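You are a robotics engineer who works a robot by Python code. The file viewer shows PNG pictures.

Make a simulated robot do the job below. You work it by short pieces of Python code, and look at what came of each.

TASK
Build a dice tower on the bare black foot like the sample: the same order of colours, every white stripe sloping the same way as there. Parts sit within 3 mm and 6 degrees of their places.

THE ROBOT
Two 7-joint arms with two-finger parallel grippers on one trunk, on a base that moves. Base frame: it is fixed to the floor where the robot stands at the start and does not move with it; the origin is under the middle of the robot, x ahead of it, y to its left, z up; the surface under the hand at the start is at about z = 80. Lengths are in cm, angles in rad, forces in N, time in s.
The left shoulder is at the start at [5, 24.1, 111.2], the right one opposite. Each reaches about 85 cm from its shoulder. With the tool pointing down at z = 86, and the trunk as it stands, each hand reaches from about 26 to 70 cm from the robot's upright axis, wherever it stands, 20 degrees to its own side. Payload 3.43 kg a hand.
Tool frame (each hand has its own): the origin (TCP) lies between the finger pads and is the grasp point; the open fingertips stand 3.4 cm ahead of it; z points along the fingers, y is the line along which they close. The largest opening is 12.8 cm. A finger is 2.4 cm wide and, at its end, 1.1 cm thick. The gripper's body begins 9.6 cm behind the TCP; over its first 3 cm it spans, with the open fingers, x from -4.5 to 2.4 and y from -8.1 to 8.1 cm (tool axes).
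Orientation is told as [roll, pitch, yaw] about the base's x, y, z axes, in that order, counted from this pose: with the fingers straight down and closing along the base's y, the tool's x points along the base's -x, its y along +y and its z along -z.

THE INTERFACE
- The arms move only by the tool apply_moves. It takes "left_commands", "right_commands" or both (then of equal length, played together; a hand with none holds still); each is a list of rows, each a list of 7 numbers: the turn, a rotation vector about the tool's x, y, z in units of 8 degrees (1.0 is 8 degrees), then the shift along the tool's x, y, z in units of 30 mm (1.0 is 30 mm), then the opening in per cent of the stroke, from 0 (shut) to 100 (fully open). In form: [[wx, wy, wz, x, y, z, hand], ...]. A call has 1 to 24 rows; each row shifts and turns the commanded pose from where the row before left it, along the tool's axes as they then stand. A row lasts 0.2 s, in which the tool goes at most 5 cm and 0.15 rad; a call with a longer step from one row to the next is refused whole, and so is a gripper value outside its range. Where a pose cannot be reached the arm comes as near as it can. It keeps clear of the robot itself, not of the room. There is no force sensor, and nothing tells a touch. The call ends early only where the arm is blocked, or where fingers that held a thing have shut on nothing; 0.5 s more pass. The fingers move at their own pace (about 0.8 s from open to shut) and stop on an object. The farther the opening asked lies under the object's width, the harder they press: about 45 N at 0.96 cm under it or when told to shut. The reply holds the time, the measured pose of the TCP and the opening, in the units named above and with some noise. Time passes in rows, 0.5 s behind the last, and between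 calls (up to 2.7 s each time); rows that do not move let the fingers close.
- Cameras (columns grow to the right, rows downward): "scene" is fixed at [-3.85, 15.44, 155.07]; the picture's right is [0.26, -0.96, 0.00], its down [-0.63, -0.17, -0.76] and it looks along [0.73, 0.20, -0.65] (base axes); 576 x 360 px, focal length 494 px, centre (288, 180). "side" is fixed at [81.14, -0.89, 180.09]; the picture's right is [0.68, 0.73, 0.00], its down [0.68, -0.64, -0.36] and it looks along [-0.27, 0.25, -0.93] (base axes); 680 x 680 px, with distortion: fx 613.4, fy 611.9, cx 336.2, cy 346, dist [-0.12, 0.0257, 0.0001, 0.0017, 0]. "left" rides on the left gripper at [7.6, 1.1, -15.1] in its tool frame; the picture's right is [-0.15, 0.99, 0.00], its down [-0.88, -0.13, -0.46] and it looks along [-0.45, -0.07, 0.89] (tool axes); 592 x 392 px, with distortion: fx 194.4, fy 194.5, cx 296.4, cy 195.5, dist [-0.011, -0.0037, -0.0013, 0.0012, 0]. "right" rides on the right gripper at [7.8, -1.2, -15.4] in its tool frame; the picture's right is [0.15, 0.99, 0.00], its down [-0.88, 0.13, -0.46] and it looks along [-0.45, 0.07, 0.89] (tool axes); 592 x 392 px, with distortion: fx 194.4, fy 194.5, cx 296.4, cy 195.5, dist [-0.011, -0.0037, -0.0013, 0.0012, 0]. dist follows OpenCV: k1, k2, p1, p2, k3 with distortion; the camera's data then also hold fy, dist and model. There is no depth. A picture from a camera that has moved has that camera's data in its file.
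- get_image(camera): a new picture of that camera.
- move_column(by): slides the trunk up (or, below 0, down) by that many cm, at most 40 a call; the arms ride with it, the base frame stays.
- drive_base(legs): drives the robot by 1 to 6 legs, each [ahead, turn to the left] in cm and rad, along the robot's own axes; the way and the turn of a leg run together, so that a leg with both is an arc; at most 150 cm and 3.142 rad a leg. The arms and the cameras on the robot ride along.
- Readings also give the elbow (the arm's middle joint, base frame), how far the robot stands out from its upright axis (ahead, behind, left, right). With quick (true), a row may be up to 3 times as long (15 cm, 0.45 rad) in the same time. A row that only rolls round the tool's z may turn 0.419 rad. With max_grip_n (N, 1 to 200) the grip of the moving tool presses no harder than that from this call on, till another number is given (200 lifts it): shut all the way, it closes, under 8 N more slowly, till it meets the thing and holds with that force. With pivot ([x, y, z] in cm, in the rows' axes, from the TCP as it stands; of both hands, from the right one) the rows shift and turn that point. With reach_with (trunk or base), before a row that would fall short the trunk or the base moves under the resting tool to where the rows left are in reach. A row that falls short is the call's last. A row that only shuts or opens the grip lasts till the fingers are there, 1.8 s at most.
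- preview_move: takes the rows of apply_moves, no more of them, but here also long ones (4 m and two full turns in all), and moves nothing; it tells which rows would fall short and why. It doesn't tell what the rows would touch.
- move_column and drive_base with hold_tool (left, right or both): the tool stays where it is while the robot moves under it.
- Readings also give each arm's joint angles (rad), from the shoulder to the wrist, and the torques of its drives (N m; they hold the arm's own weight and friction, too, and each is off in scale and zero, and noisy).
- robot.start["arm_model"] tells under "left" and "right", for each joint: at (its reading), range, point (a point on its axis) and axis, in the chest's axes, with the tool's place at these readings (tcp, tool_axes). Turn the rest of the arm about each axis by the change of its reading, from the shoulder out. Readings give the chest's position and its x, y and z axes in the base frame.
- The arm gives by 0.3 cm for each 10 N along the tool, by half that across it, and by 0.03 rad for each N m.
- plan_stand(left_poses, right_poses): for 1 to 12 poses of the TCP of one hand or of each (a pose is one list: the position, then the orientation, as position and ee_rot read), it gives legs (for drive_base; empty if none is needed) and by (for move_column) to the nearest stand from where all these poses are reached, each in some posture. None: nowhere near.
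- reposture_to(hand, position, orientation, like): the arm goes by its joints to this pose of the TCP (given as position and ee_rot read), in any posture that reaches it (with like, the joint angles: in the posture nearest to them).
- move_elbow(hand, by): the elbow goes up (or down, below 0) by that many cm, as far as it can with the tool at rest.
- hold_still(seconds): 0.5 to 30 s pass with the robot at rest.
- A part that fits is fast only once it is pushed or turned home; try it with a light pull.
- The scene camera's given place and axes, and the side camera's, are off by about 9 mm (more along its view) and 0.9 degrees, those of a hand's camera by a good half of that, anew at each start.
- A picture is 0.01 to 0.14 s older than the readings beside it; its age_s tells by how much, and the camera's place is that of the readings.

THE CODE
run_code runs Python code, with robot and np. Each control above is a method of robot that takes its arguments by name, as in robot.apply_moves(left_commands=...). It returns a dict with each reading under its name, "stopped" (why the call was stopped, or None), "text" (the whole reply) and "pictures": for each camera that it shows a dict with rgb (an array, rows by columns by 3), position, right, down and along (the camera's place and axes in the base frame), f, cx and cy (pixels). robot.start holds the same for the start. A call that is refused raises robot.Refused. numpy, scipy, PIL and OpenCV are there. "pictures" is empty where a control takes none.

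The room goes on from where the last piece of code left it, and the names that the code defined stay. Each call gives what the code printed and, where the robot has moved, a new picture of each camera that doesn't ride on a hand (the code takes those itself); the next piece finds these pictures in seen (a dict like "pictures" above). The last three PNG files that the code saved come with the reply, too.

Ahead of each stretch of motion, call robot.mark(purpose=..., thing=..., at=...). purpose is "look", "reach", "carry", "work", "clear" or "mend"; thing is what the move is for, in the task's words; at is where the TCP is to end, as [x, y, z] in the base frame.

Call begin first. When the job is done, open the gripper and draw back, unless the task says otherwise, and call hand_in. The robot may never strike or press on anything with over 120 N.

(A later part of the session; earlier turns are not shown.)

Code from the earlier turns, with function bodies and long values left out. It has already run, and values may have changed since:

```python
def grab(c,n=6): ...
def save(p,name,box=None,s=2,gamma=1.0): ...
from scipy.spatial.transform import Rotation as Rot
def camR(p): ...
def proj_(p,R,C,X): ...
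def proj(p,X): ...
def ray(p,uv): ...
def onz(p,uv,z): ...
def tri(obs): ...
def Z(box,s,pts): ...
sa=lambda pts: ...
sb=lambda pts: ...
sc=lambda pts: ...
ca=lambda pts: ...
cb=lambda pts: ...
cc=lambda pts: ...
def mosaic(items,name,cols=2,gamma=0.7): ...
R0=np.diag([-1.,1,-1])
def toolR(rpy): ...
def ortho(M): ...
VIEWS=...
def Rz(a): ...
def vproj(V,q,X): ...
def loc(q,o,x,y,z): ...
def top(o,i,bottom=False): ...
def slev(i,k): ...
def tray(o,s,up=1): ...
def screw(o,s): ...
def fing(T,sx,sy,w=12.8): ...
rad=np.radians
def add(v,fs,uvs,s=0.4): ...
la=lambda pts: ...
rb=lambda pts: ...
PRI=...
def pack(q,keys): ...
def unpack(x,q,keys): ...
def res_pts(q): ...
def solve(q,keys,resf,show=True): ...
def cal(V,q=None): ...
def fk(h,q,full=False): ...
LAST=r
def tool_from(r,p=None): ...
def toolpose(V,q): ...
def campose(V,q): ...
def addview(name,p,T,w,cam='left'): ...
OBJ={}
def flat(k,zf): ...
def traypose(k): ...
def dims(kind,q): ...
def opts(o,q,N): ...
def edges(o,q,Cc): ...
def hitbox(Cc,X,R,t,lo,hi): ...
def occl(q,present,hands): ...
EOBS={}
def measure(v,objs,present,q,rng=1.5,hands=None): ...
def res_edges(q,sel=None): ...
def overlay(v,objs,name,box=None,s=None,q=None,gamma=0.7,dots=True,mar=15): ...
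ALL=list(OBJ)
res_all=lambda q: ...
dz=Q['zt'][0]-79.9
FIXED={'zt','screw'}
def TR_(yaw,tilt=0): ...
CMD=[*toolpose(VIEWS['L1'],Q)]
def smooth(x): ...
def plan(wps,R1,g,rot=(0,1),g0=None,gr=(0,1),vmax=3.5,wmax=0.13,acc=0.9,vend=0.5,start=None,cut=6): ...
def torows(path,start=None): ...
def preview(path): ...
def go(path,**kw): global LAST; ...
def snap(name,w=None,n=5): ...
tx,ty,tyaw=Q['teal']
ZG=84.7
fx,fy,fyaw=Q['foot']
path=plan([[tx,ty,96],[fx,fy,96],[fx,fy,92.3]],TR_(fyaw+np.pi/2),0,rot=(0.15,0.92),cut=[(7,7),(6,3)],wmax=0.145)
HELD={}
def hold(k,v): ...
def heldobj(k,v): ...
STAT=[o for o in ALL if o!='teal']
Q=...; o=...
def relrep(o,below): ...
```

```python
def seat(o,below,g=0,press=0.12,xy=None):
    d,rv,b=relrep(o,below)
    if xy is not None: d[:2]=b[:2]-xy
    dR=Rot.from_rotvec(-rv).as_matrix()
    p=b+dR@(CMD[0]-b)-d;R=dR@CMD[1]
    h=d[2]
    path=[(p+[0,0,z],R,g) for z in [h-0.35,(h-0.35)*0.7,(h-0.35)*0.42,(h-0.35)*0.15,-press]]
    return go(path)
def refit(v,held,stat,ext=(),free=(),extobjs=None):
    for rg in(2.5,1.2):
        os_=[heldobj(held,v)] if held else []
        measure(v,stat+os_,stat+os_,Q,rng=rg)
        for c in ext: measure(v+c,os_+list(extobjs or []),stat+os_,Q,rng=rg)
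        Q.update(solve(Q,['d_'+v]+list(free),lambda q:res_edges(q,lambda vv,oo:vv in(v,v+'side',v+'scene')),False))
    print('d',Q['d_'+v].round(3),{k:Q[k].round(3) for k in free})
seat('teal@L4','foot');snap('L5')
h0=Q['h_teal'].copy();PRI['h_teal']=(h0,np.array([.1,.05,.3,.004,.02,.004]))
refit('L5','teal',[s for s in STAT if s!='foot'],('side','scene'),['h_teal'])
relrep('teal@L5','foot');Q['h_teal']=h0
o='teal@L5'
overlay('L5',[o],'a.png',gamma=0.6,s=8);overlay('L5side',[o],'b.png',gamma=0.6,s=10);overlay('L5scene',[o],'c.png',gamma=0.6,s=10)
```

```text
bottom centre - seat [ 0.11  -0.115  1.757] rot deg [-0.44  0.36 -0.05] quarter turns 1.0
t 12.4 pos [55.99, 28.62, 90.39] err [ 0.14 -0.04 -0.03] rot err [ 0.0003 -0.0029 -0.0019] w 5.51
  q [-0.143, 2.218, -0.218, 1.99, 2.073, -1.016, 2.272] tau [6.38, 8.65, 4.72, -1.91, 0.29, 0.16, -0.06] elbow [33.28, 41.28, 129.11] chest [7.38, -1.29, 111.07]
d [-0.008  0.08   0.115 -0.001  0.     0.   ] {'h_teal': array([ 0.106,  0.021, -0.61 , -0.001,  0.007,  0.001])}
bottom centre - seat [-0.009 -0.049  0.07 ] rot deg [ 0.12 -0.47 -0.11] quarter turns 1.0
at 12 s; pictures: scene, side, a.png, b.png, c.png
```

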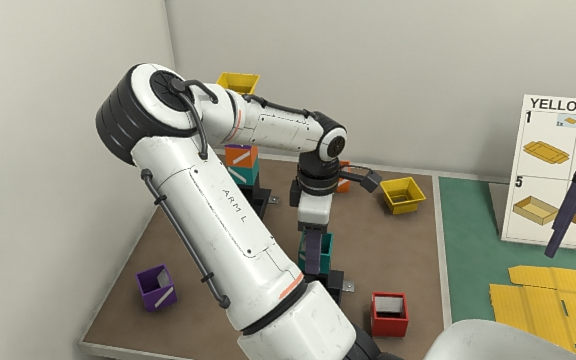

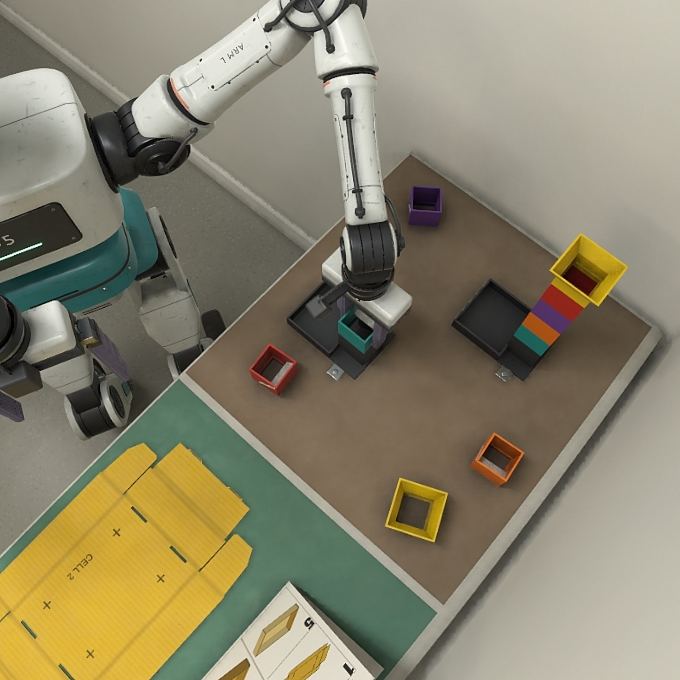

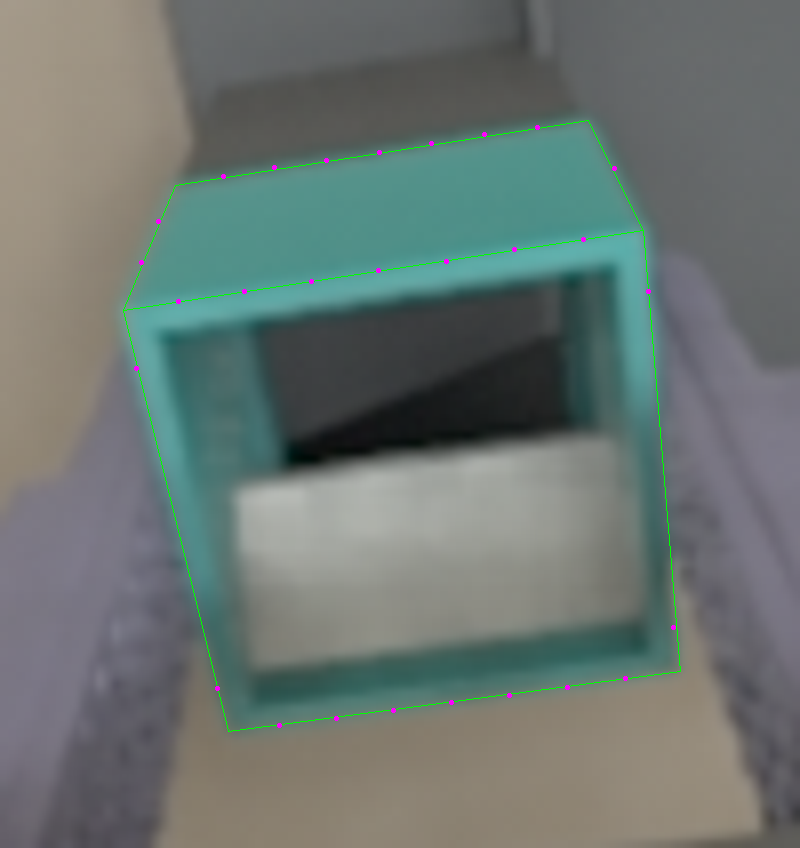

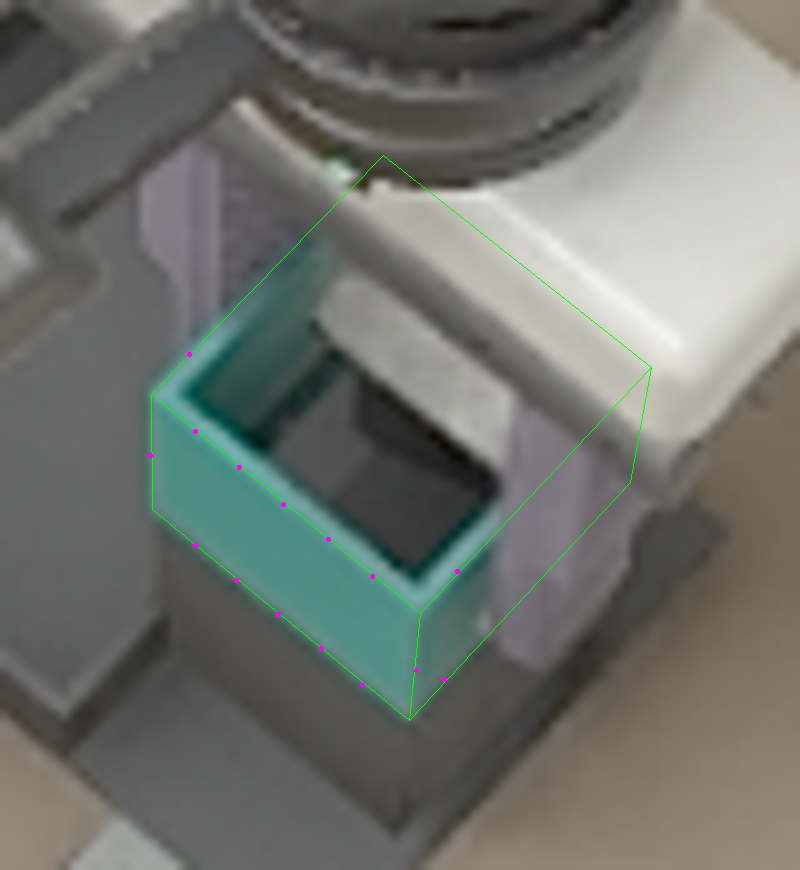

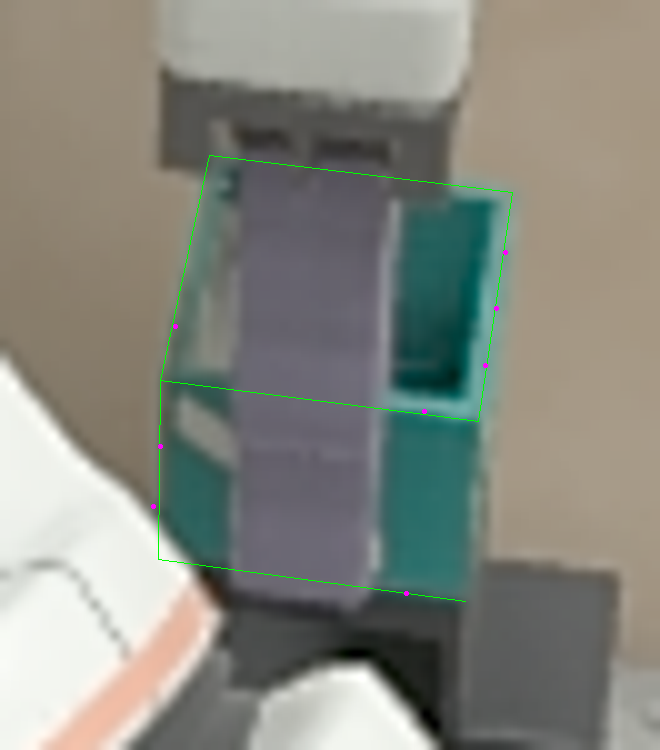

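```python
for k in [k for k in EOBS if k[0].startswith('L5') and '@' in k[1]]: EOBS.pop(k)
ox,oy,oyaw=Q['orange'];TILT=rad(20)
dv=np.array([np.cos(oyaw),np.sin(oyaw),0]);G=np.array([ox,oy,84.72])-0.5*dv
p=CMD[0]
path=[(CMD[0],CMD[1],66)]+plan([[p[0],p[1],100.5],G-5*dv+[0,0,14],G],TR_(oyaw,TILT),66,rot=(0.12,0.78),cut=[(5,8),(12,8)],wmax=0.145)
preview(path)
robot.mark(purpose="clear",thing="teal storey",at=[p[0],p[1],96])
go(path[:1]);snap('L6')
robot.mark(purpose="reach",thing="orange storey",at=list(map(float,G)))
go(path[1:]);snap('L7')
def placed(k,lev,kind='box'):
    Q['p_'+k]=np.array([Q['foot'][0],Q['foot'][1],Q['foot'][2],0,0,0]);PRI['p_'+k]=(Q['p_'+k].copy(),np.array([.3,.3,.05,.3,.03,.03]))
    def f(q):
        a=q['p_'+k];z=q['zt'][0]+q['hf'][0]+(lev*q['H'][0] if kind!='fun' else 4*q['H'][0]+q['hy'][0])+a[3]
        return Rot.from_rotvec([a[4],a[5],0]).as_matrix()@Rz(a[2]),np.array([a[0],a[1],z])
    OBJ['p_'+k]=(kind,f);OBJ['m_'+k]=('mid',f)
placed('teal',1)
STAT=[s for s in STAT if s!='foot']+['p_teal']
refit('L6',None,STAT,(),['p_teal'])
refit('L7',None,STAT,(),[])
pt,Rt=toolpose(VIEWS['L7'],Q);print('orange in tool',Rt.T@(OBJ['orange'][1](Q)[1]-pt))
overlay('L7',['orange','yellow'],'a.png',(100,0,500,270),3.5)
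```

```text
20 rows: left hand would fall short: row 20 (row 20: joint 1, 2 at its end (1 is at the shoulder); short by 1.0 cm and 0.0 rad; another posture of the arm reaches the last pose; with reach_with the robot looks for a place from which the rows are in reach)
t 13.2 pos [55.91, 28.61, 90.32] err [ 0.06 -0.05 -0.1 ] rot err [-0.0008 -0.002   0.0011] w 8.42
  q [-0.145, 2.217, -0.218, 1.991, 2.072, -1.012, 2.272] tau [6.52, 9.96, 4.97, -2.0, 0.09, 0.11, -0.01] elbow [33.2, 41.48, 128.86] chest [7.37, -1.29, 111.07]
t 17.3 pos [84.92, 29.8, 85.89] err [-0.34 -0.27  1.17] rot err [-0.0024 -0.0024 -0.0003] w 8.42
  q [-1.161, 2.56, 0.063, 0.834, 2.751, -0.768, 0.218] tau [14.59, 3.94, 1.92, -4.61, -0.03, 0.44, 0.01] elbow [49.39, 27.14, 119.35] chest [7.37, -1.28, 111.11]
d [ 0.025  0.044 -0.047 -0.002  0.    -0.001] {'p_teal': array([55.988, 28.537,  0.098, -0.009, -0.007, -0.004])}
d [-0.037  0.11   0.031  0.    -0.    -0.001] {}
orange in tool [-0.61002761  0.06916193  0.85637658]
at 17 s; pictures: scene, side, a.png
```

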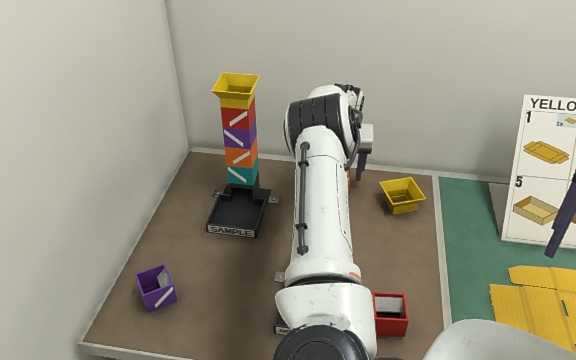

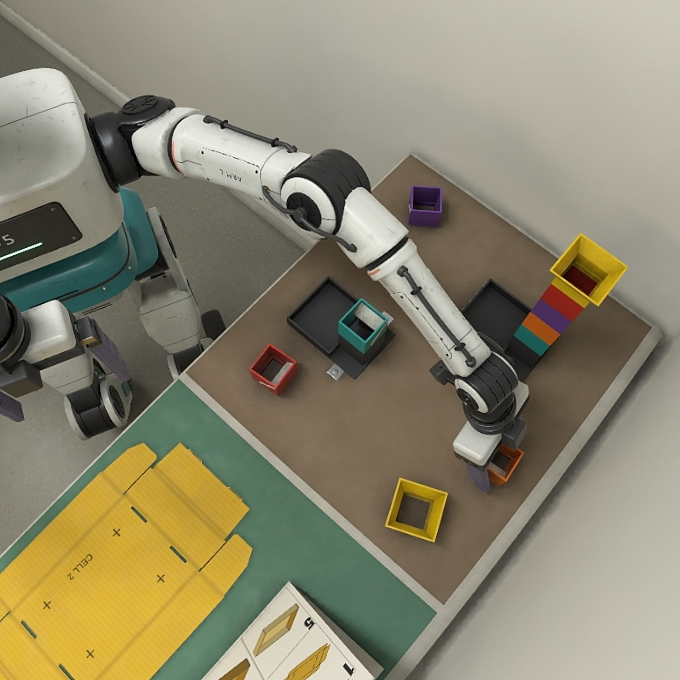

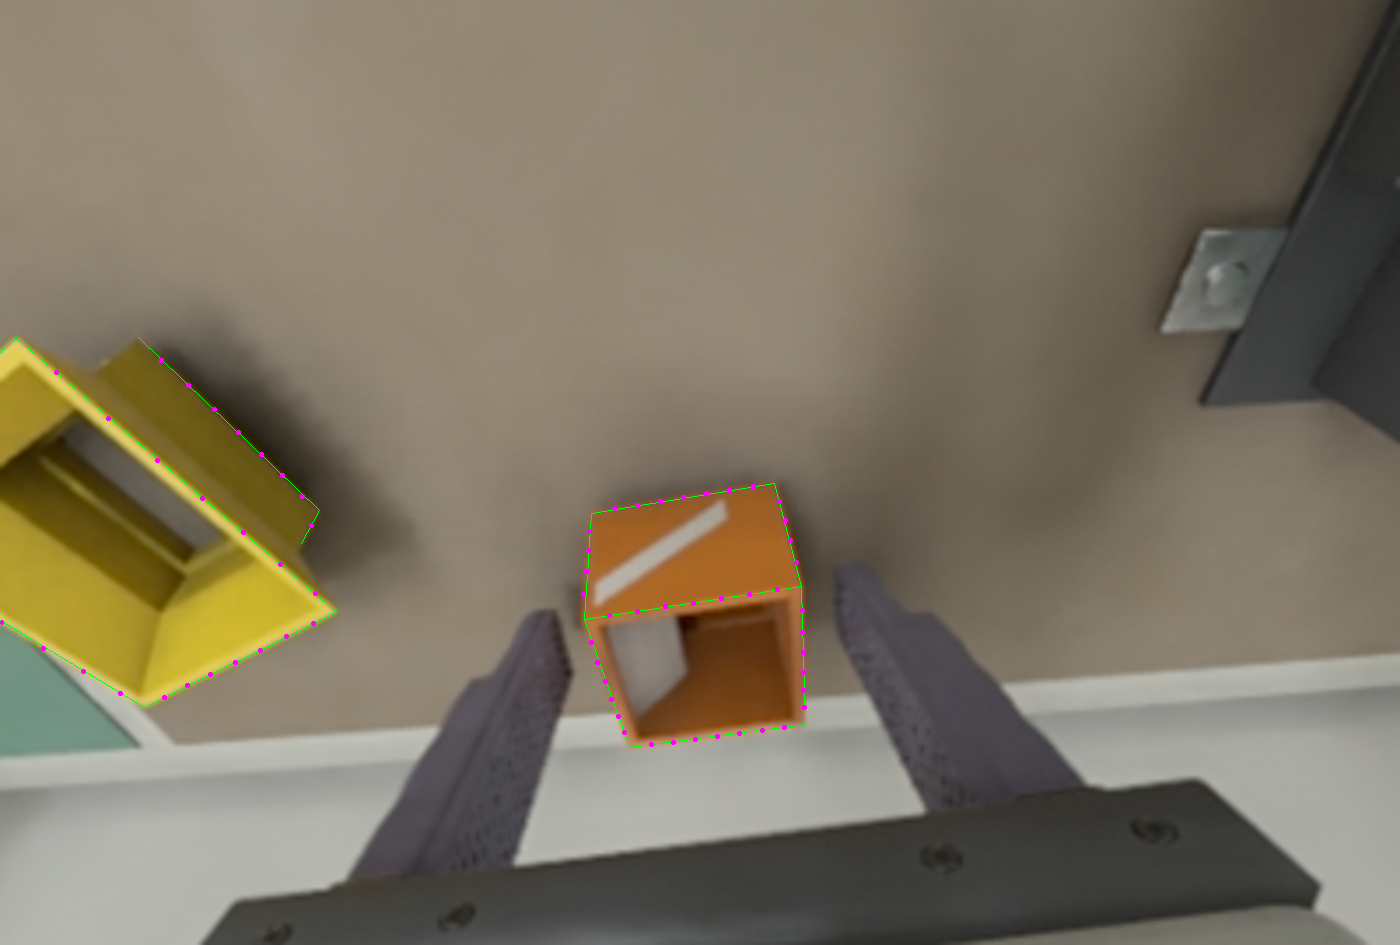

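```python
print(LAST['text'])
print(robot.preview_move(left_commands=[[0,0,0,0,0,0,66]])['text'])
for d in(0.5,1,2): print(d,robot.preview_move(left_commands=torows([(CMD[0]-[0,0,d],CMD[1],66)]))['text'])
measure('L7side',['p_teal'],STAT,Q,rng=1.5)
Q=solve(Q,[k for k in Q if k not in FIXED],res_all,False)
print({k:Q[k].round(3) for k in ['foot','p_teal','orange','yellow','cam_left','d_L7','hf','H']})
```

```text
time: 17.3
left_position: [84.92, 29.8, 85.89]
left_ee_rot: [-0.003, -0.351, 0.198]
left_gripper_width: 8.42
left_joint angles: [-1.161, 2.56, 0.063, 0.834, 2.751, -0.768, 0.218]
left_joint torques: [14.59, 3.94, 1.92, -4.61, -0.03, 0.44, 0.01]
left_elbow: [49.39, 27.14, 119.35]
left hand out of reach, approached as far as the arm can: row 18 (row 18: joint 1, 2 at its end (1 is at the shoulder); short by 0.6 cm and 0.0 rad)
right_position: [43.46, -10.35, 112.09]
right_ee_rot: [0.0, 0.001, -0.349]
right_gripper_width: 12.81
right_joint angles: [1.918, 0.024, -1.168, 1.408, -1.262, 2.011, -1.616]
right_joint torques: [11.55, 2.47, 5.74, -0.67, 0.08, -0.39, 0.08]
right_elbow: [31.36, -34.47, 122.38]
left joints allow a turn about the tool's z of: [3.316, -2.793]
trunk travel left (down, up): [-28.3, 11.8]
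robot x, y, heading: [7.22, -1.08, -0.353]
stands out: [66.8, 28.0, 61.6, 30.0]
chest position: [7.37, -1.28, 111.11]
chest axes: [[0.939, -0.344, 0.0], [0.344, 0.939, -0.0001], [0.0, 0.0, 1.0]]
every row is in reach
0.5 every row is in reach
1 left hand would fall short: row 1 (row 1: joint 1, 2 at its end (1 is at the shoulder); short by 0.5 cm and 0.0 rad; another posture of the arm reaches the last pose; with reach_with the robot looks for a place from which the rows are in reach)
2 left hand would fall short: row 1 (row 1: joint 1, 2 at its end (1 is at the shoulder); short by 1.5 cm and 0.0 rad; another posture of the arm reaches the last pose; with reach_with the robot looks for a place from which the rows are in reach)
{'foot': array([56.004, 28.554,  0.099]), 'p_teal': array([55.987, 28.527,  0.101, -0.003, -0.007, -0.   ]), 'orange': array([85.754, 30.131,  0.195]), 'yellow': array([82.489, 14.968,  0.505]), 'cam_left': array([ 0.549, -0.219, -1.325, -0.007, -0.   ,  0.01 ]), 'd_L7': array([-0.036,  0.075,  0.005, -0.   , -0.   , -0.001]), 'hf': array([6.309]), 'H': array([4.822])}
at 17 s; pictures: scene, side
```

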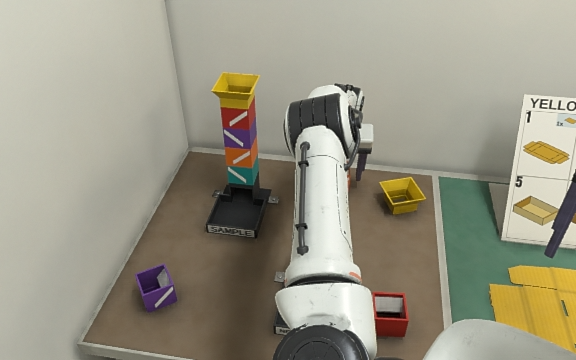

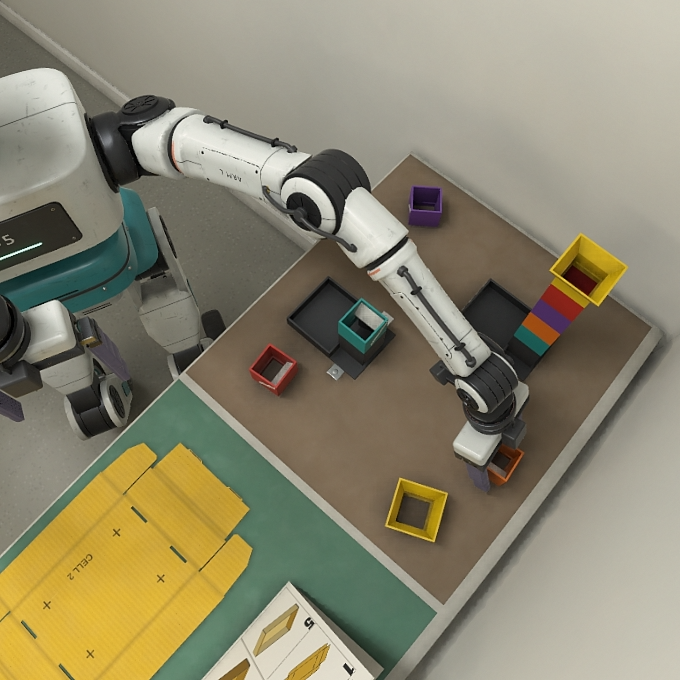

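```python
def preview(path):
    pp=path if len(path)<=24 else [path[i] for i in np.linspace(0,len(path)-1,24).round().astype(int)]
    t=robot.preview_move(left_commands=torows(pp))['text'];print(len(path),'rows:',t);return t.startswith('every row')
CMD[:]=toolpose(VIEWS['L7'],Q)
hold('orange','L7')
def target(k,lev,quarter,gap):
    h=Q['h_'+k];Rr=Rot.from_rotvec(h[3:]).as_matrix()@HELD[k]
    Rp=Rz(Q['foot'][2]+quarter*np.pi/2);Rt=Rp@Rr.T
    top_=np.array([*Q['foot'][:2],Q['zt'][0]+Q['hf'][0]+(lev-1)*Q['H'][0]+dims(OBJ[k][0],Q)[2]+gap])
    return top_-Rt@h[:3],Rt
pT,RT=target('orange',2,0,1.8);print(pT)
p=CMD[0]
path=plan([[p[0]-2,p[1]-0.3,pT[2]+3.5],pT+[0,0,3.5],pT],RT,0,rot=(0.2,0.85),cut=[(11,11),(7,2.8)])
if preview(path):
    go([(CMD[0],CMD[1],0)],max_grip_n=20);snap('L8')
    if 5.1<LAST['left_gripper_width']<5.8:
        robot.mark(purpose="carry",thing="orange storey",at=list(map(float,pT-[0,0,1.8])))
        go(path);snap('L9')
        STAT=[s for s in STAT if s!='orange']
        refit('L9','orange',STAT,('side',),['h_orange'],['p_teal'])
        o='orange@L9';relrep(o,'p_teal')
        overlay('L9',[o,'p_teal'],'a.png',gamma=0.7,s=9);overlay('L9side',[o,'p_teal'],'b.png',gamma=0.7,s=10)
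```

```text
[55.13755339 28.46763432 98.22317175]
16 rows: every row is in reach
t 19.5 pos [84.94, 29.77, 85.89] err [ 0.03 -0.12 -0.  ] rot err [ 0.0012 -0.0006  0.0003] w 5.53
  q [-1.161, 2.56, 0.065, 0.834, 2.747, -0.768, 0.22] tau [14.37, 3.79, 1.66, -4.9, 0.05, 0.39, -0.03] elbow [49.39, 27.14, 119.35] chest [7.37, -1.29, 111.11]
t 23.1 pos [55.14, 28.5, 98.25] err [0.   0.03 0.03] rot err [0.0005 0.0043 0.0043] w 5.53
  q [0.389, 2.222, -0.391, 2.269, 1.803, -1.035, 0.93] tau [3.32, 8.33, 5.6, -2.54, -0.15, 0.3, -0.02] elbow [24.08, 44.91, 128.73] chest [7.38, -1.27, 111.08]
d [-0.076 -0.022 -0.017 -0.001 -0.002 -0.002] {'h_orange': array([-0.608,  0.017,  0.765, -0.003,  0.006,  0.001])}
bottom centre - seat [-0.166 -0.015  1.817] rot deg [ 0.47  0.59 -0.07] quarter turns -0.0
at 23 s; pictures: scene, side, a.png, b.png
```

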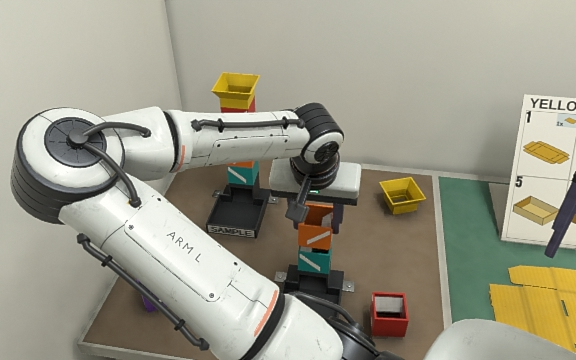

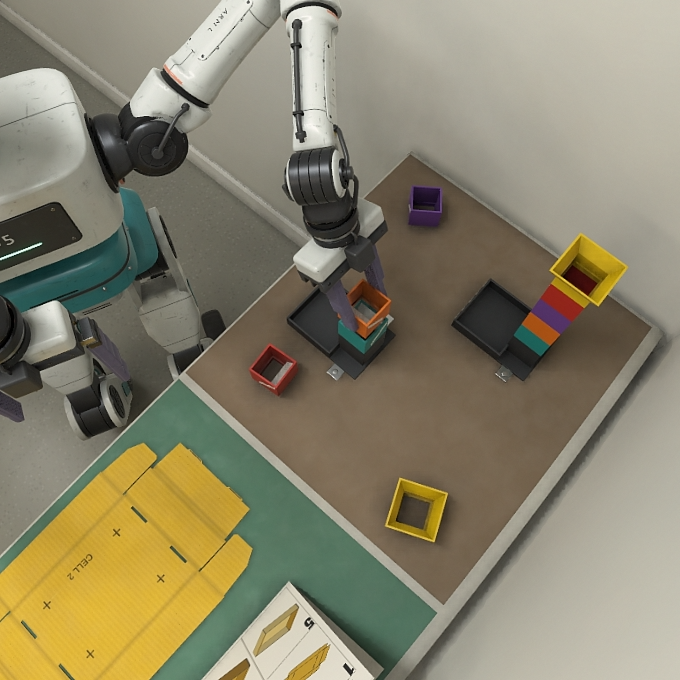

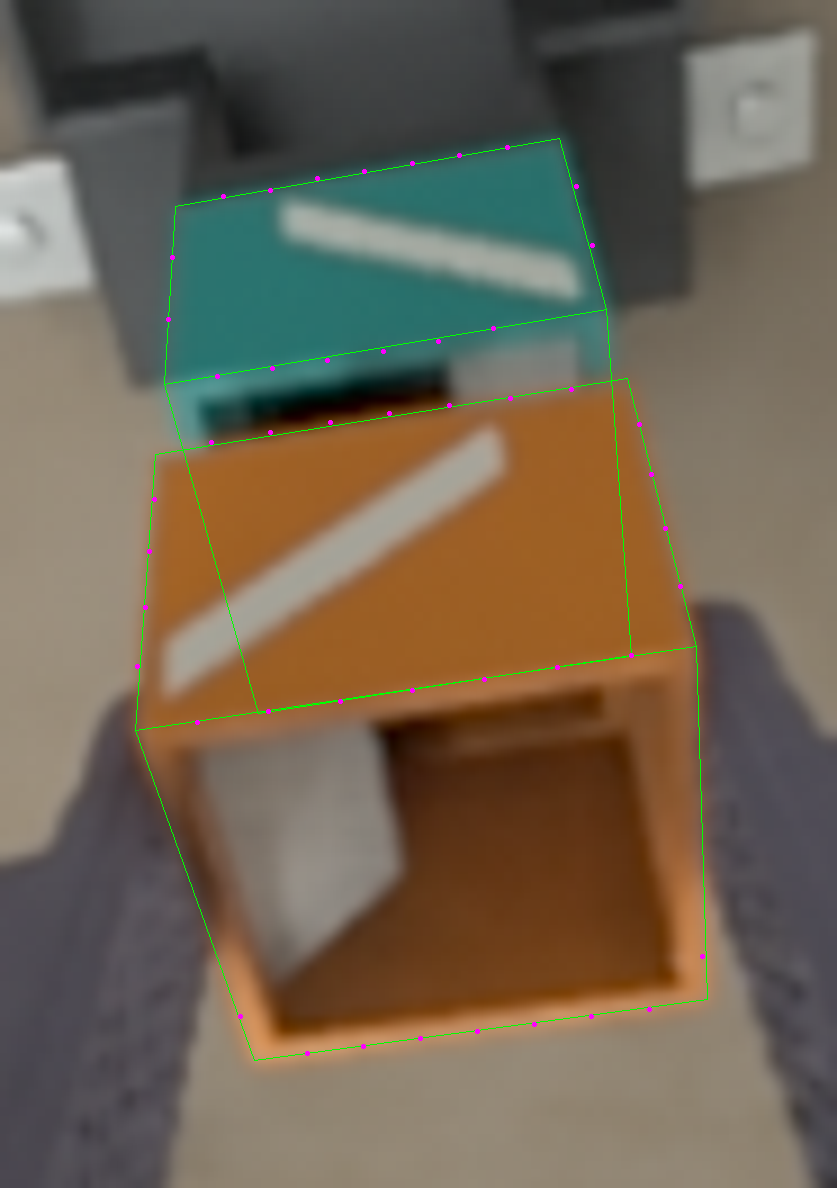

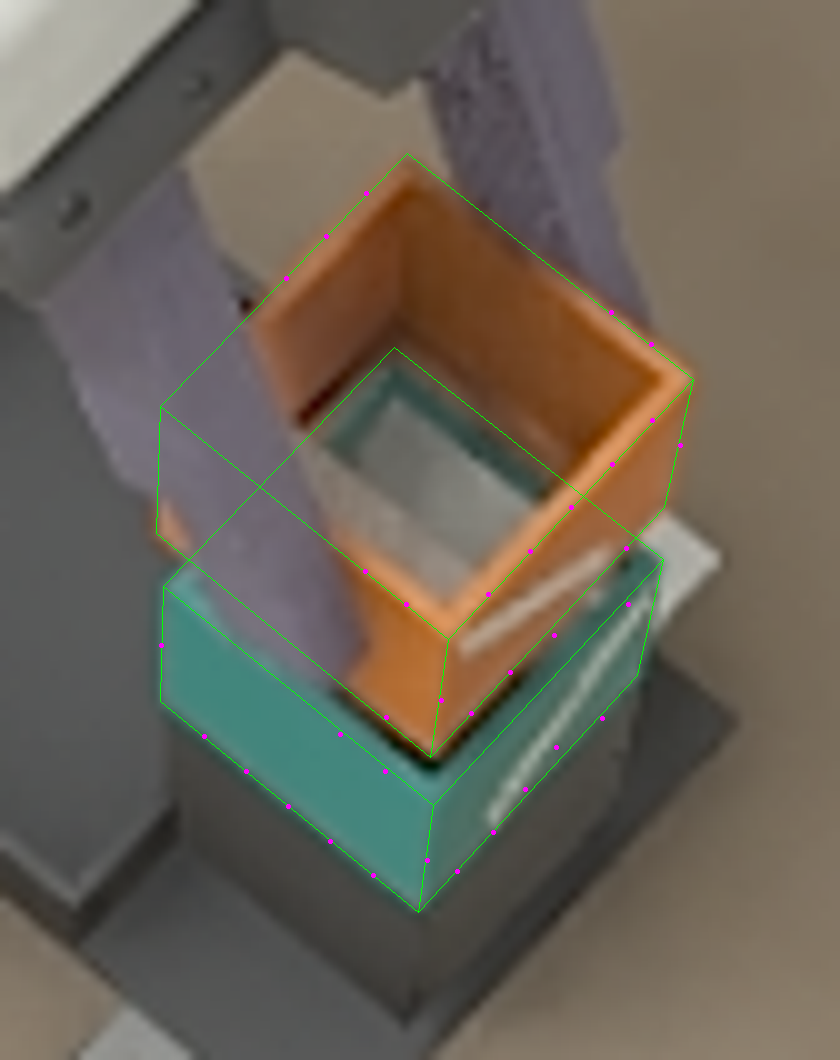

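```python
def settle(k):
    a=Q['p_'+k].copy();a[3:]=0;Q['p_'+k]=a;PRI['p_'+k]=(a.copy(),np.array([.3,.3,.05,.01,.0005,.0005]))
settle('teal')
refit('L9','orange',STAT,('side','scene'),['h_orange'],['p_teal'])
Q=solve(Q,[k for k in Q if k not in FIXED],res_all,False)
print({k:Q[k].round(3) for k in ['foot','p_teal','cam_left','d_L9','hf','H']})
def check(v,k,below,stat):
    h0=Q['h_'+k].copy();pr=PRI['h_'+k];PRI['h_'+k]=(h0,np.array([.1,.05,.3,.004,.02,.004]))
    refit(v,k,stat,('side','scene'),['h_'+k],['m_'+below]);o=k+'@'+v
    relrep(o,'p_'+below)
    overlay(v,[o,'m_'+below],'a.png',s=7);overlay(v+'side',[o,'m_'+below],'b.png',s=9);overlay(v+'scene',[o,'m_'+below],'c.png',s=9)
    Q['h_'+k]=h0;PRI['h_'+k]=pr
    for kk in [kk for kk in EOBS if kk[1]==o]: EOBS.pop(kk)
seat('orange@L9','p_teal',press=0.15);snap('L10')
STAT=[s for s in STAT if s!='p_teal']+['m_teal']
check('L10','orange','teal',STAT)
```

```text
d [-0.075 -0.019 -0.019 -0.001 -0.002 -0.002] {'h_orange': array([-0.608,  0.017,  0.765, -0.003,  0.009,  0.001])}
{'foot': array([56.007, 28.555,  0.099]), 'p_teal': array([55.992, 28.518,  0.101,  0.002, -0.   ,  0.   ]), 'cam_left': array([ 0.561, -0.218, -1.328, -0.007, -0.   ,  0.01 ]), 'd_L9': array([-0.059, -0.019, -0.015, -0.001, -0.001, -0.002]), 'hf': array([6.32]), 'H': array([4.823])}
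bottom centre - seat [-0.179 -0.007  1.81 ] rot deg [0.12 0.73 0.01] quarter turns 0.0
t 24.4 pos [55.13, 28.48, 96.5] err [-0.12 -0.01  0.25] rot err [ 0.0053 -0.0009  0.0018] w 5.53
  q [0.377, 2.211, -0.442, 2.3, 1.719, -0.977, 0.979] tau [2.4, 7.53, 4.79, -2.14, -0.09, 0.2, 0.0] elbow [24.6, 45.31, 128.29] chest [7.35, -1.27, 111.08]
d [-0.023  0.014 -0.028  0.001  0.    -0.001] {'h_orange': array([-0.6  ,  0.011,  0.758, -0.005,  0.005,  0.001])}
bottom centre - seat [-0.047  0.12   0.017] rot deg [ 0.47 -0.43  0.  ] quarter turns -0.0
at 24 s; pictures: scene, side, a.png, b.png, c.png
```

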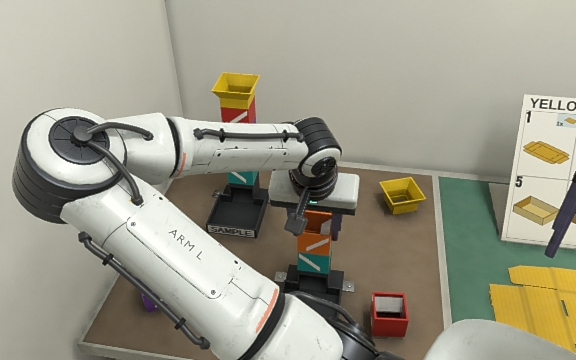

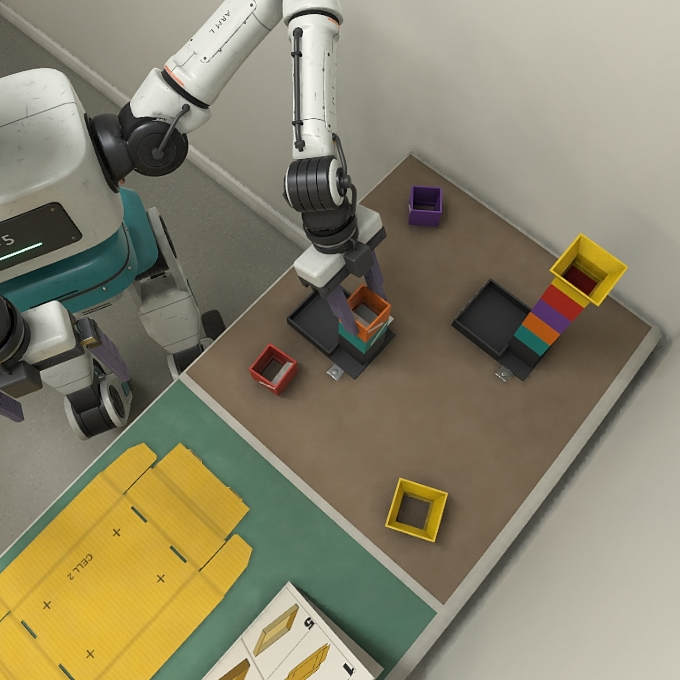

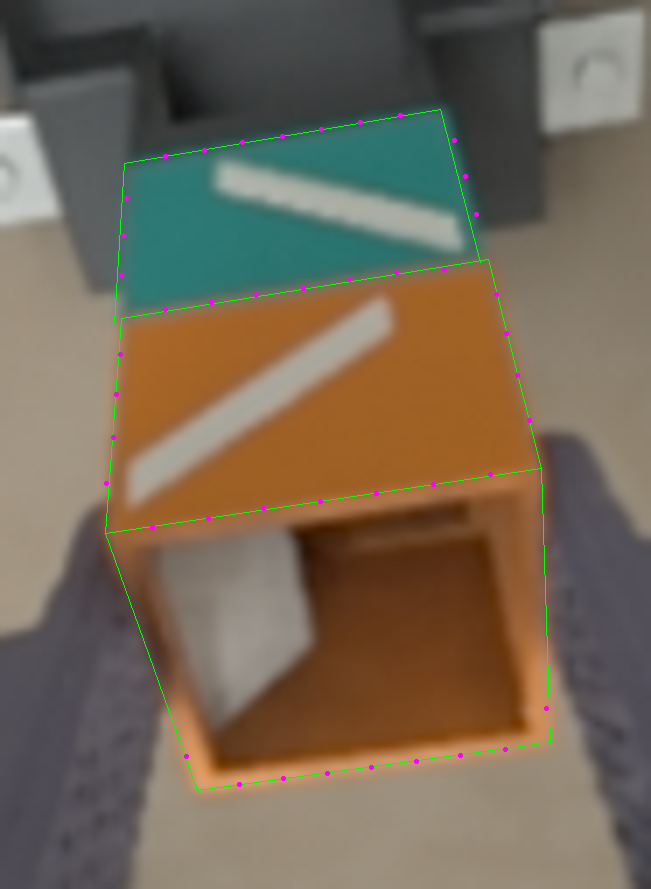

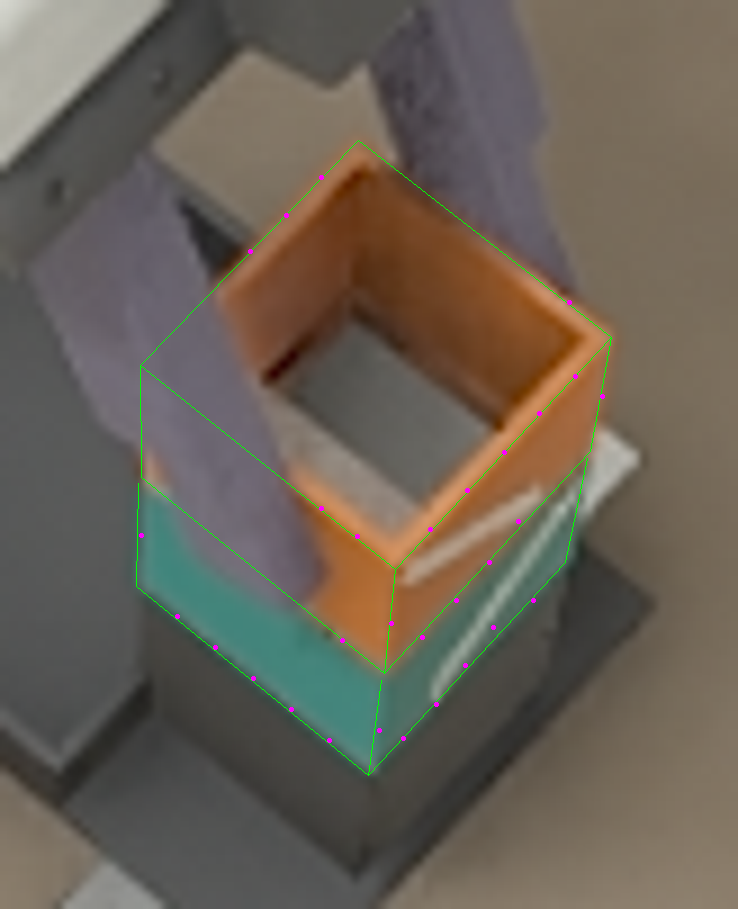

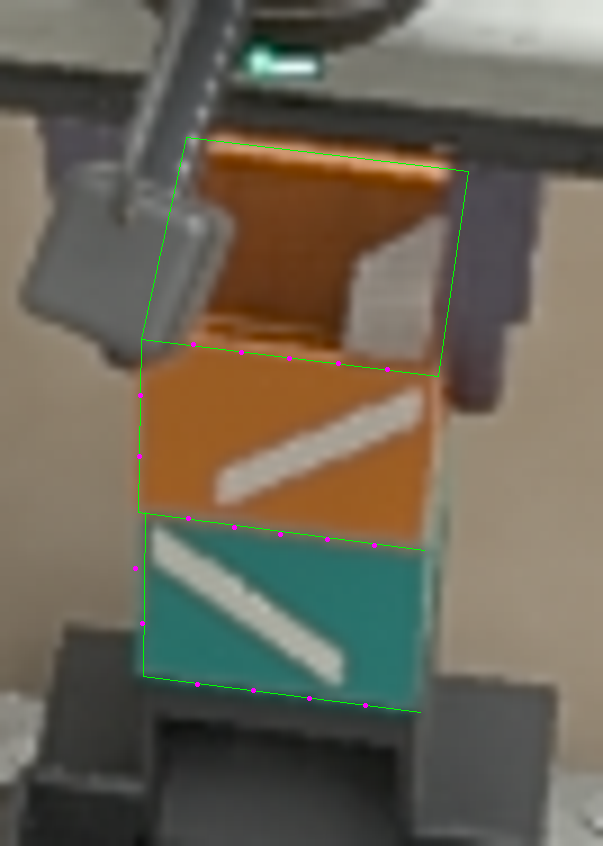

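```python
px,py,pyaw=Q['purple'];yaw=pyaw-np.pi/2;TILT=rad(-12)
dv=np.array([np.cos(yaw),np.sin(yaw),0]);G=np.array([px,py,85.0])+0.3*dv
p=CMD[0]
path=[(CMD[0],CMD[1],66)]+plan([[p[0]-1,p[1],105],G+2.5*dv+[0,0,14],G],TR_(yaw,TILT),66,rot=(0.13,0.72),cut=[(4.5,8),(12,8)],wmax=0.145)
HANDPTS=np.array([[sx,sy,z] for sx in(-4.5,2.6) for sy in(-8.3,8.3) for z in(-9.6,-16)]+[[9.5+a,1.1+b,-17.5+c] for a in(-2,2) for b in(-2,2) for c in(-2,2)])
def wallgap(path):
    return min((61.6+0.103*X[:,0]-X[:,1]).min() for X in [HANDPTS@R.T+p for p,R,g in path])
print('gap to table edge plane',wallgap(path))
if preview(path) and wallgap(path)>2:
    robot.mark(purpose="clear",thing="orange storey",at=[p[0],p[1],102])
    go(path[:1]);snap('L11')
    robot.mark(purpose="reach",thing="purple storey",at=list(map(float,G)))
    go(path[1:]);snap('L12')
    placed('orange',2);STAT=STAT+['p_orange']
    refit('L11',None,STAT,('side','scene'),['p_orange','p_teal'],['p_orange','m_teal'])
    refit('L12',None,STAT,(),[])
    pt,Rt=toolpose(VIEWS['L12'],Q);print('purple in tool',Rt.T@(OBJ['purple'][1](Q)[1]-pt))
    overlay('L12',['purple'],'a.png',(100,0,500,270),3.5)
```

```text
gap to table edge plane 2.3797128544303234
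19 rows: every row is in reach
t 25.4 pos [55.14, 28.51, 96.23] err [-0.11  0.02 -0.02] rot err [ 0.0034 -0.001   0.0031] w 8.4
  q [0.377, 2.21, -0.443, 2.3, 1.717, -0.976, 0.983] tau [3.25, 8.98, 5.26, -2.16, -0.18, 0.27, 0.0] elbow [24.64, 45.28, 128.29] chest [7.37, -1.27, 111.07]
t 29.4 pos [44.8, 55.55, 85.19] err [-0.1   0.04  0.19] rot err [ 0.0024 -0.0018  0.0017] w 8.4
  q [0.742, 2.101, -1.285, 1.731, 1.745, -1.215, -0.801] tau [0.56, 10.28, 5.48, -1.69, -0.09, -0.03, -0.07] elbow [21.28, 48.72, 121.9] chest [7.37, -1.26, 111.13]
d [-0.074  0.018  0.05  -0.001 -0.    -0.002] {'p_orange': array([55.954, 28.627,  0.099, -0.013,  0.003,  0.006]), 'p_teal': array([55.987, 28.614,  0.099, -0.001, -0.   , -0.   ])}
d [-0.012  0.016  0.085 -0.    -0.    -0.002] {}
purple in tool [ 0.21106691  0.03969649 -0.04107395]
at 29 s; pictures: scene, side, a.png
```

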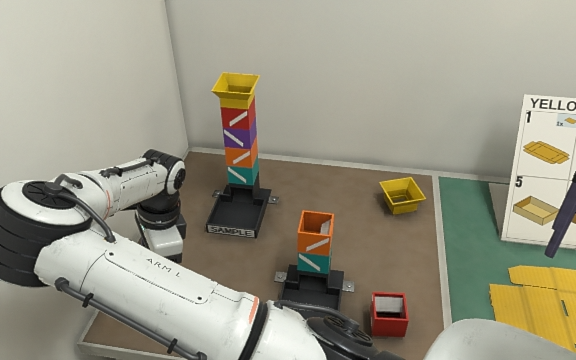

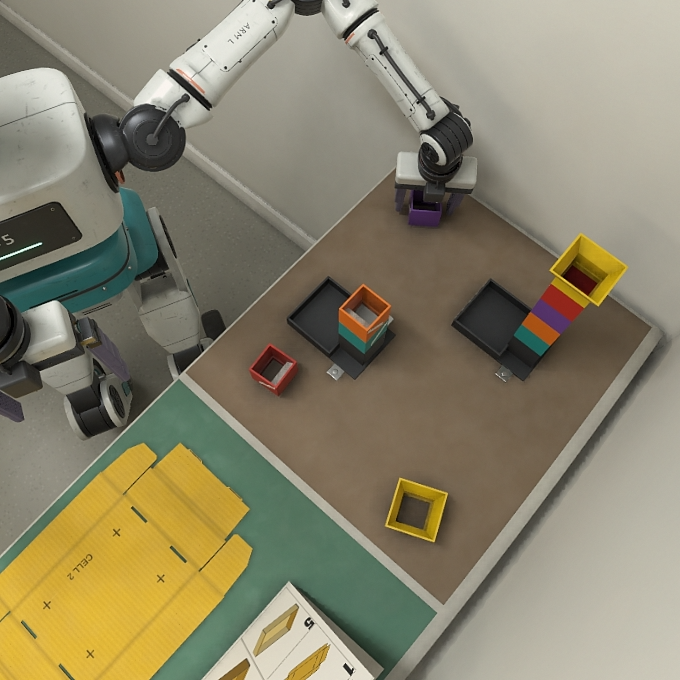

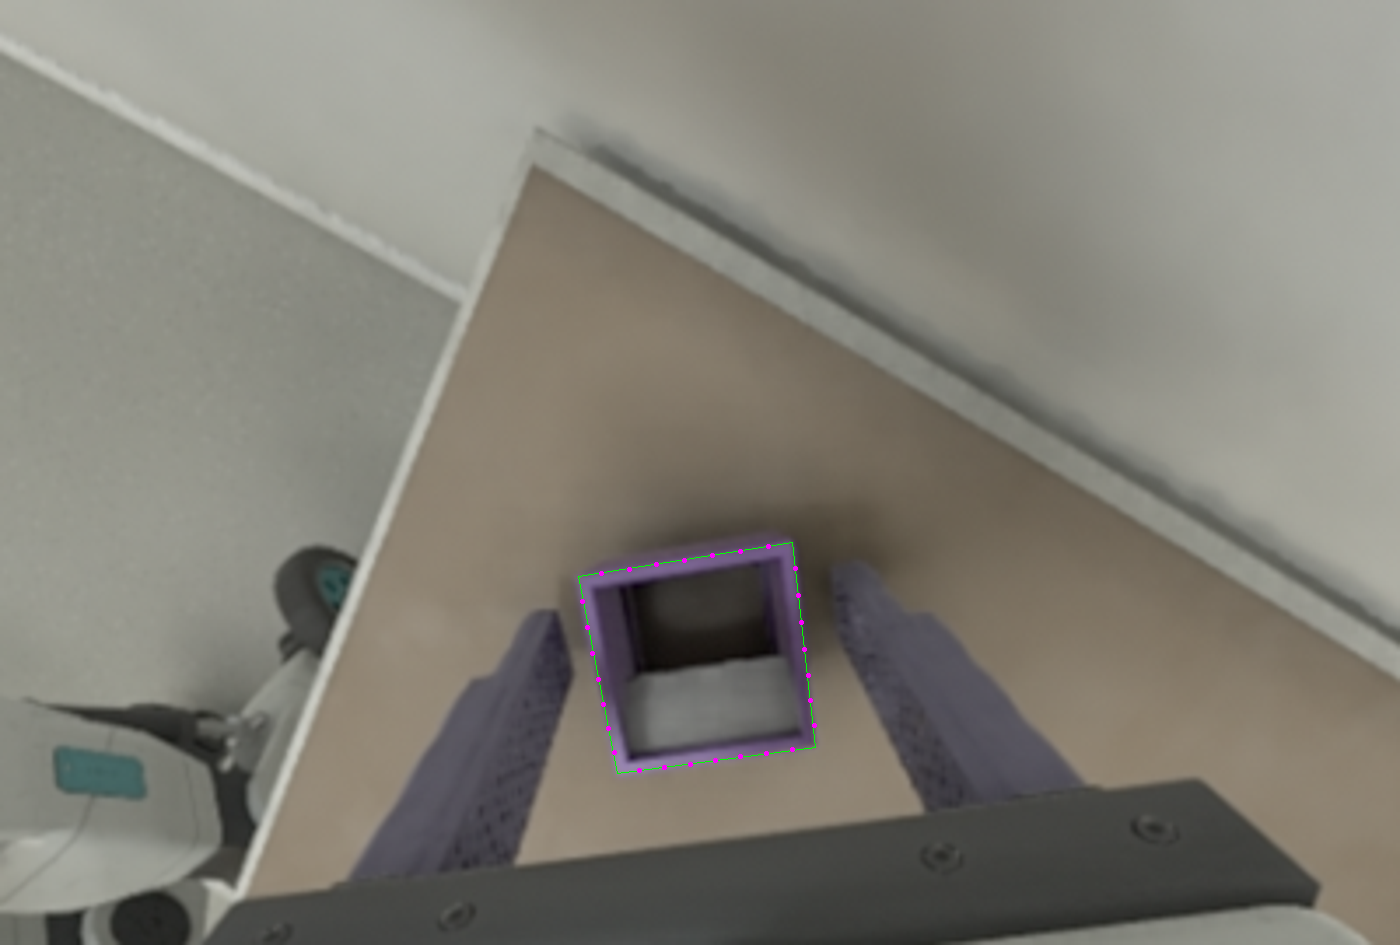

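```python
def forget(k,keep=()):
    for kk in [kk for kk in EOBS if kk[1] in('p_'+k,'m_'+k) and not any(kk[0] in(v,v+'side',v+'scene') for v in keep)]: EOBS.pop(kk)
forget('teal',['L11','L12']);settle('orange')
for c in('side','scene'): measure('L12'+c,['p_orange','m_teal'],STAT,Q,rng=1.2)
Q=solve(Q,[k for k in Q if k not in FIXED],res_all,False)
print({k:Q[k].round(3) for k in ['foot','p_teal','p_orange','purple','cam_left','d_L12','hf','H']})
hold('purple','L12')
pT,RT=target('purple',3,2,1.8);print(pT,Rot.from_matrix(RT@R0).as_euler('xyz'))
p=CMD[0]
path=plan([[p[0]+1,p[1]-2.5,pT[2]+3.5],pT+[0,0,3.5],pT],RT,0,rot=(0.08,0.93),cut=[(12,11),(7,2.8)],wmax=0.147)
print('wall',wallgap(path),max(np.linalg.norm(r[:3])*rad(8) for r in torows(path)))
if preview(path) and wallgap(path)>2:
    go([(CMD[0],CMD[1],0)],max_grip_n=20);snap('L13')
    if 5.1<LAST['left_gripper_width']<5.8:
        robot.mark(purpose="carry",thing="purple storey",at=list(map(float,pT-[0,0,1.8])))
        go(path);snap('L14')
        STAT=[s for s in STAT if s!='purple']
        refit('L14','purple',STAT,('side','scene'),['h_purple'],['p_orange'])
        o='purple@L14';relrep(o,'p_orange')
        overlay('L14',[o,'p_orange'],'a.png',s=8);overlay('L14side',[o,'p_orange'],'b.png',s=10);overlay('L14scene',[o,'p_orange'],'c.png',s=10)
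```

```text
{'foot': array([56.01, 28.55,  0.1 ]), 'p_teal': array([55.989, 28.595,  0.1  , -0.001, -0.   ,  0.   ]), 'p_orange': array([55.948, 28.618,  0.099, -0.004, -0.   ,  0.   ]), 'purple': array([44.697, 55.729,  0.748]), 'cam_left': array([ 0.571, -0.21 , -1.342, -0.008, -0.001,  0.01 ]), 'd_L12': array([-0.01 ,  0.007,  0.073, -0.   , -0.   , -0.001]), 'hf': array([6.323]), 'H': array([4.822])}
[ 55.98970073  28.7532784  102.39244638] [0.00000003 0.21010965 1.67059968]
wall 2.4966682045342594 0.14635984238127245
23 rows: every row is in reach
t 31.4 pos [44.8, 55.56, 85.2] err [-0.1   0.05  0.2 ] rot err [ 0.0024 -0.0018  0.0017] w 5.54
  q [0.742, 2.1, -1.285, 1.731, 1.745, -1.215, -0.803] tau [0.82, 10.06, 5.6, -1.67, -0.03, -0.09, -0.04] elbow [21.28, 48.72, 121.9] chest [7.37, -1.27, 111.13]
t 36.4 pos [55.99, 28.71, 102.47] err [ 0.   -0.04  0.08] rot err [0.0029 0.0023 0.001 ] w 5.53
  q [0.195, 2.204, -0.255, 1.829, 2.36, -1.314, 2.047] tau [4.81, 10.07, 6.07, -2.91, 0.35, 0.2, -0.05] elbow [27.2, 44.06, 129.16] chest [7.38, -1.26, 111.1]
d [ 0.069  0.132  0.051 -0.002 -0.    -0.001] {'h_purple': array([ 0.155,  0.026,  0.041, -0.   ,  0.065,  0.002])}
bottom centre - seat [ 0.1   -0.367  1.743] rot deg [-3.77 -0.28  0.02] quarter turns -2.0
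at 36 s; pictures: scene, side, a.png, b.png, c.png
```

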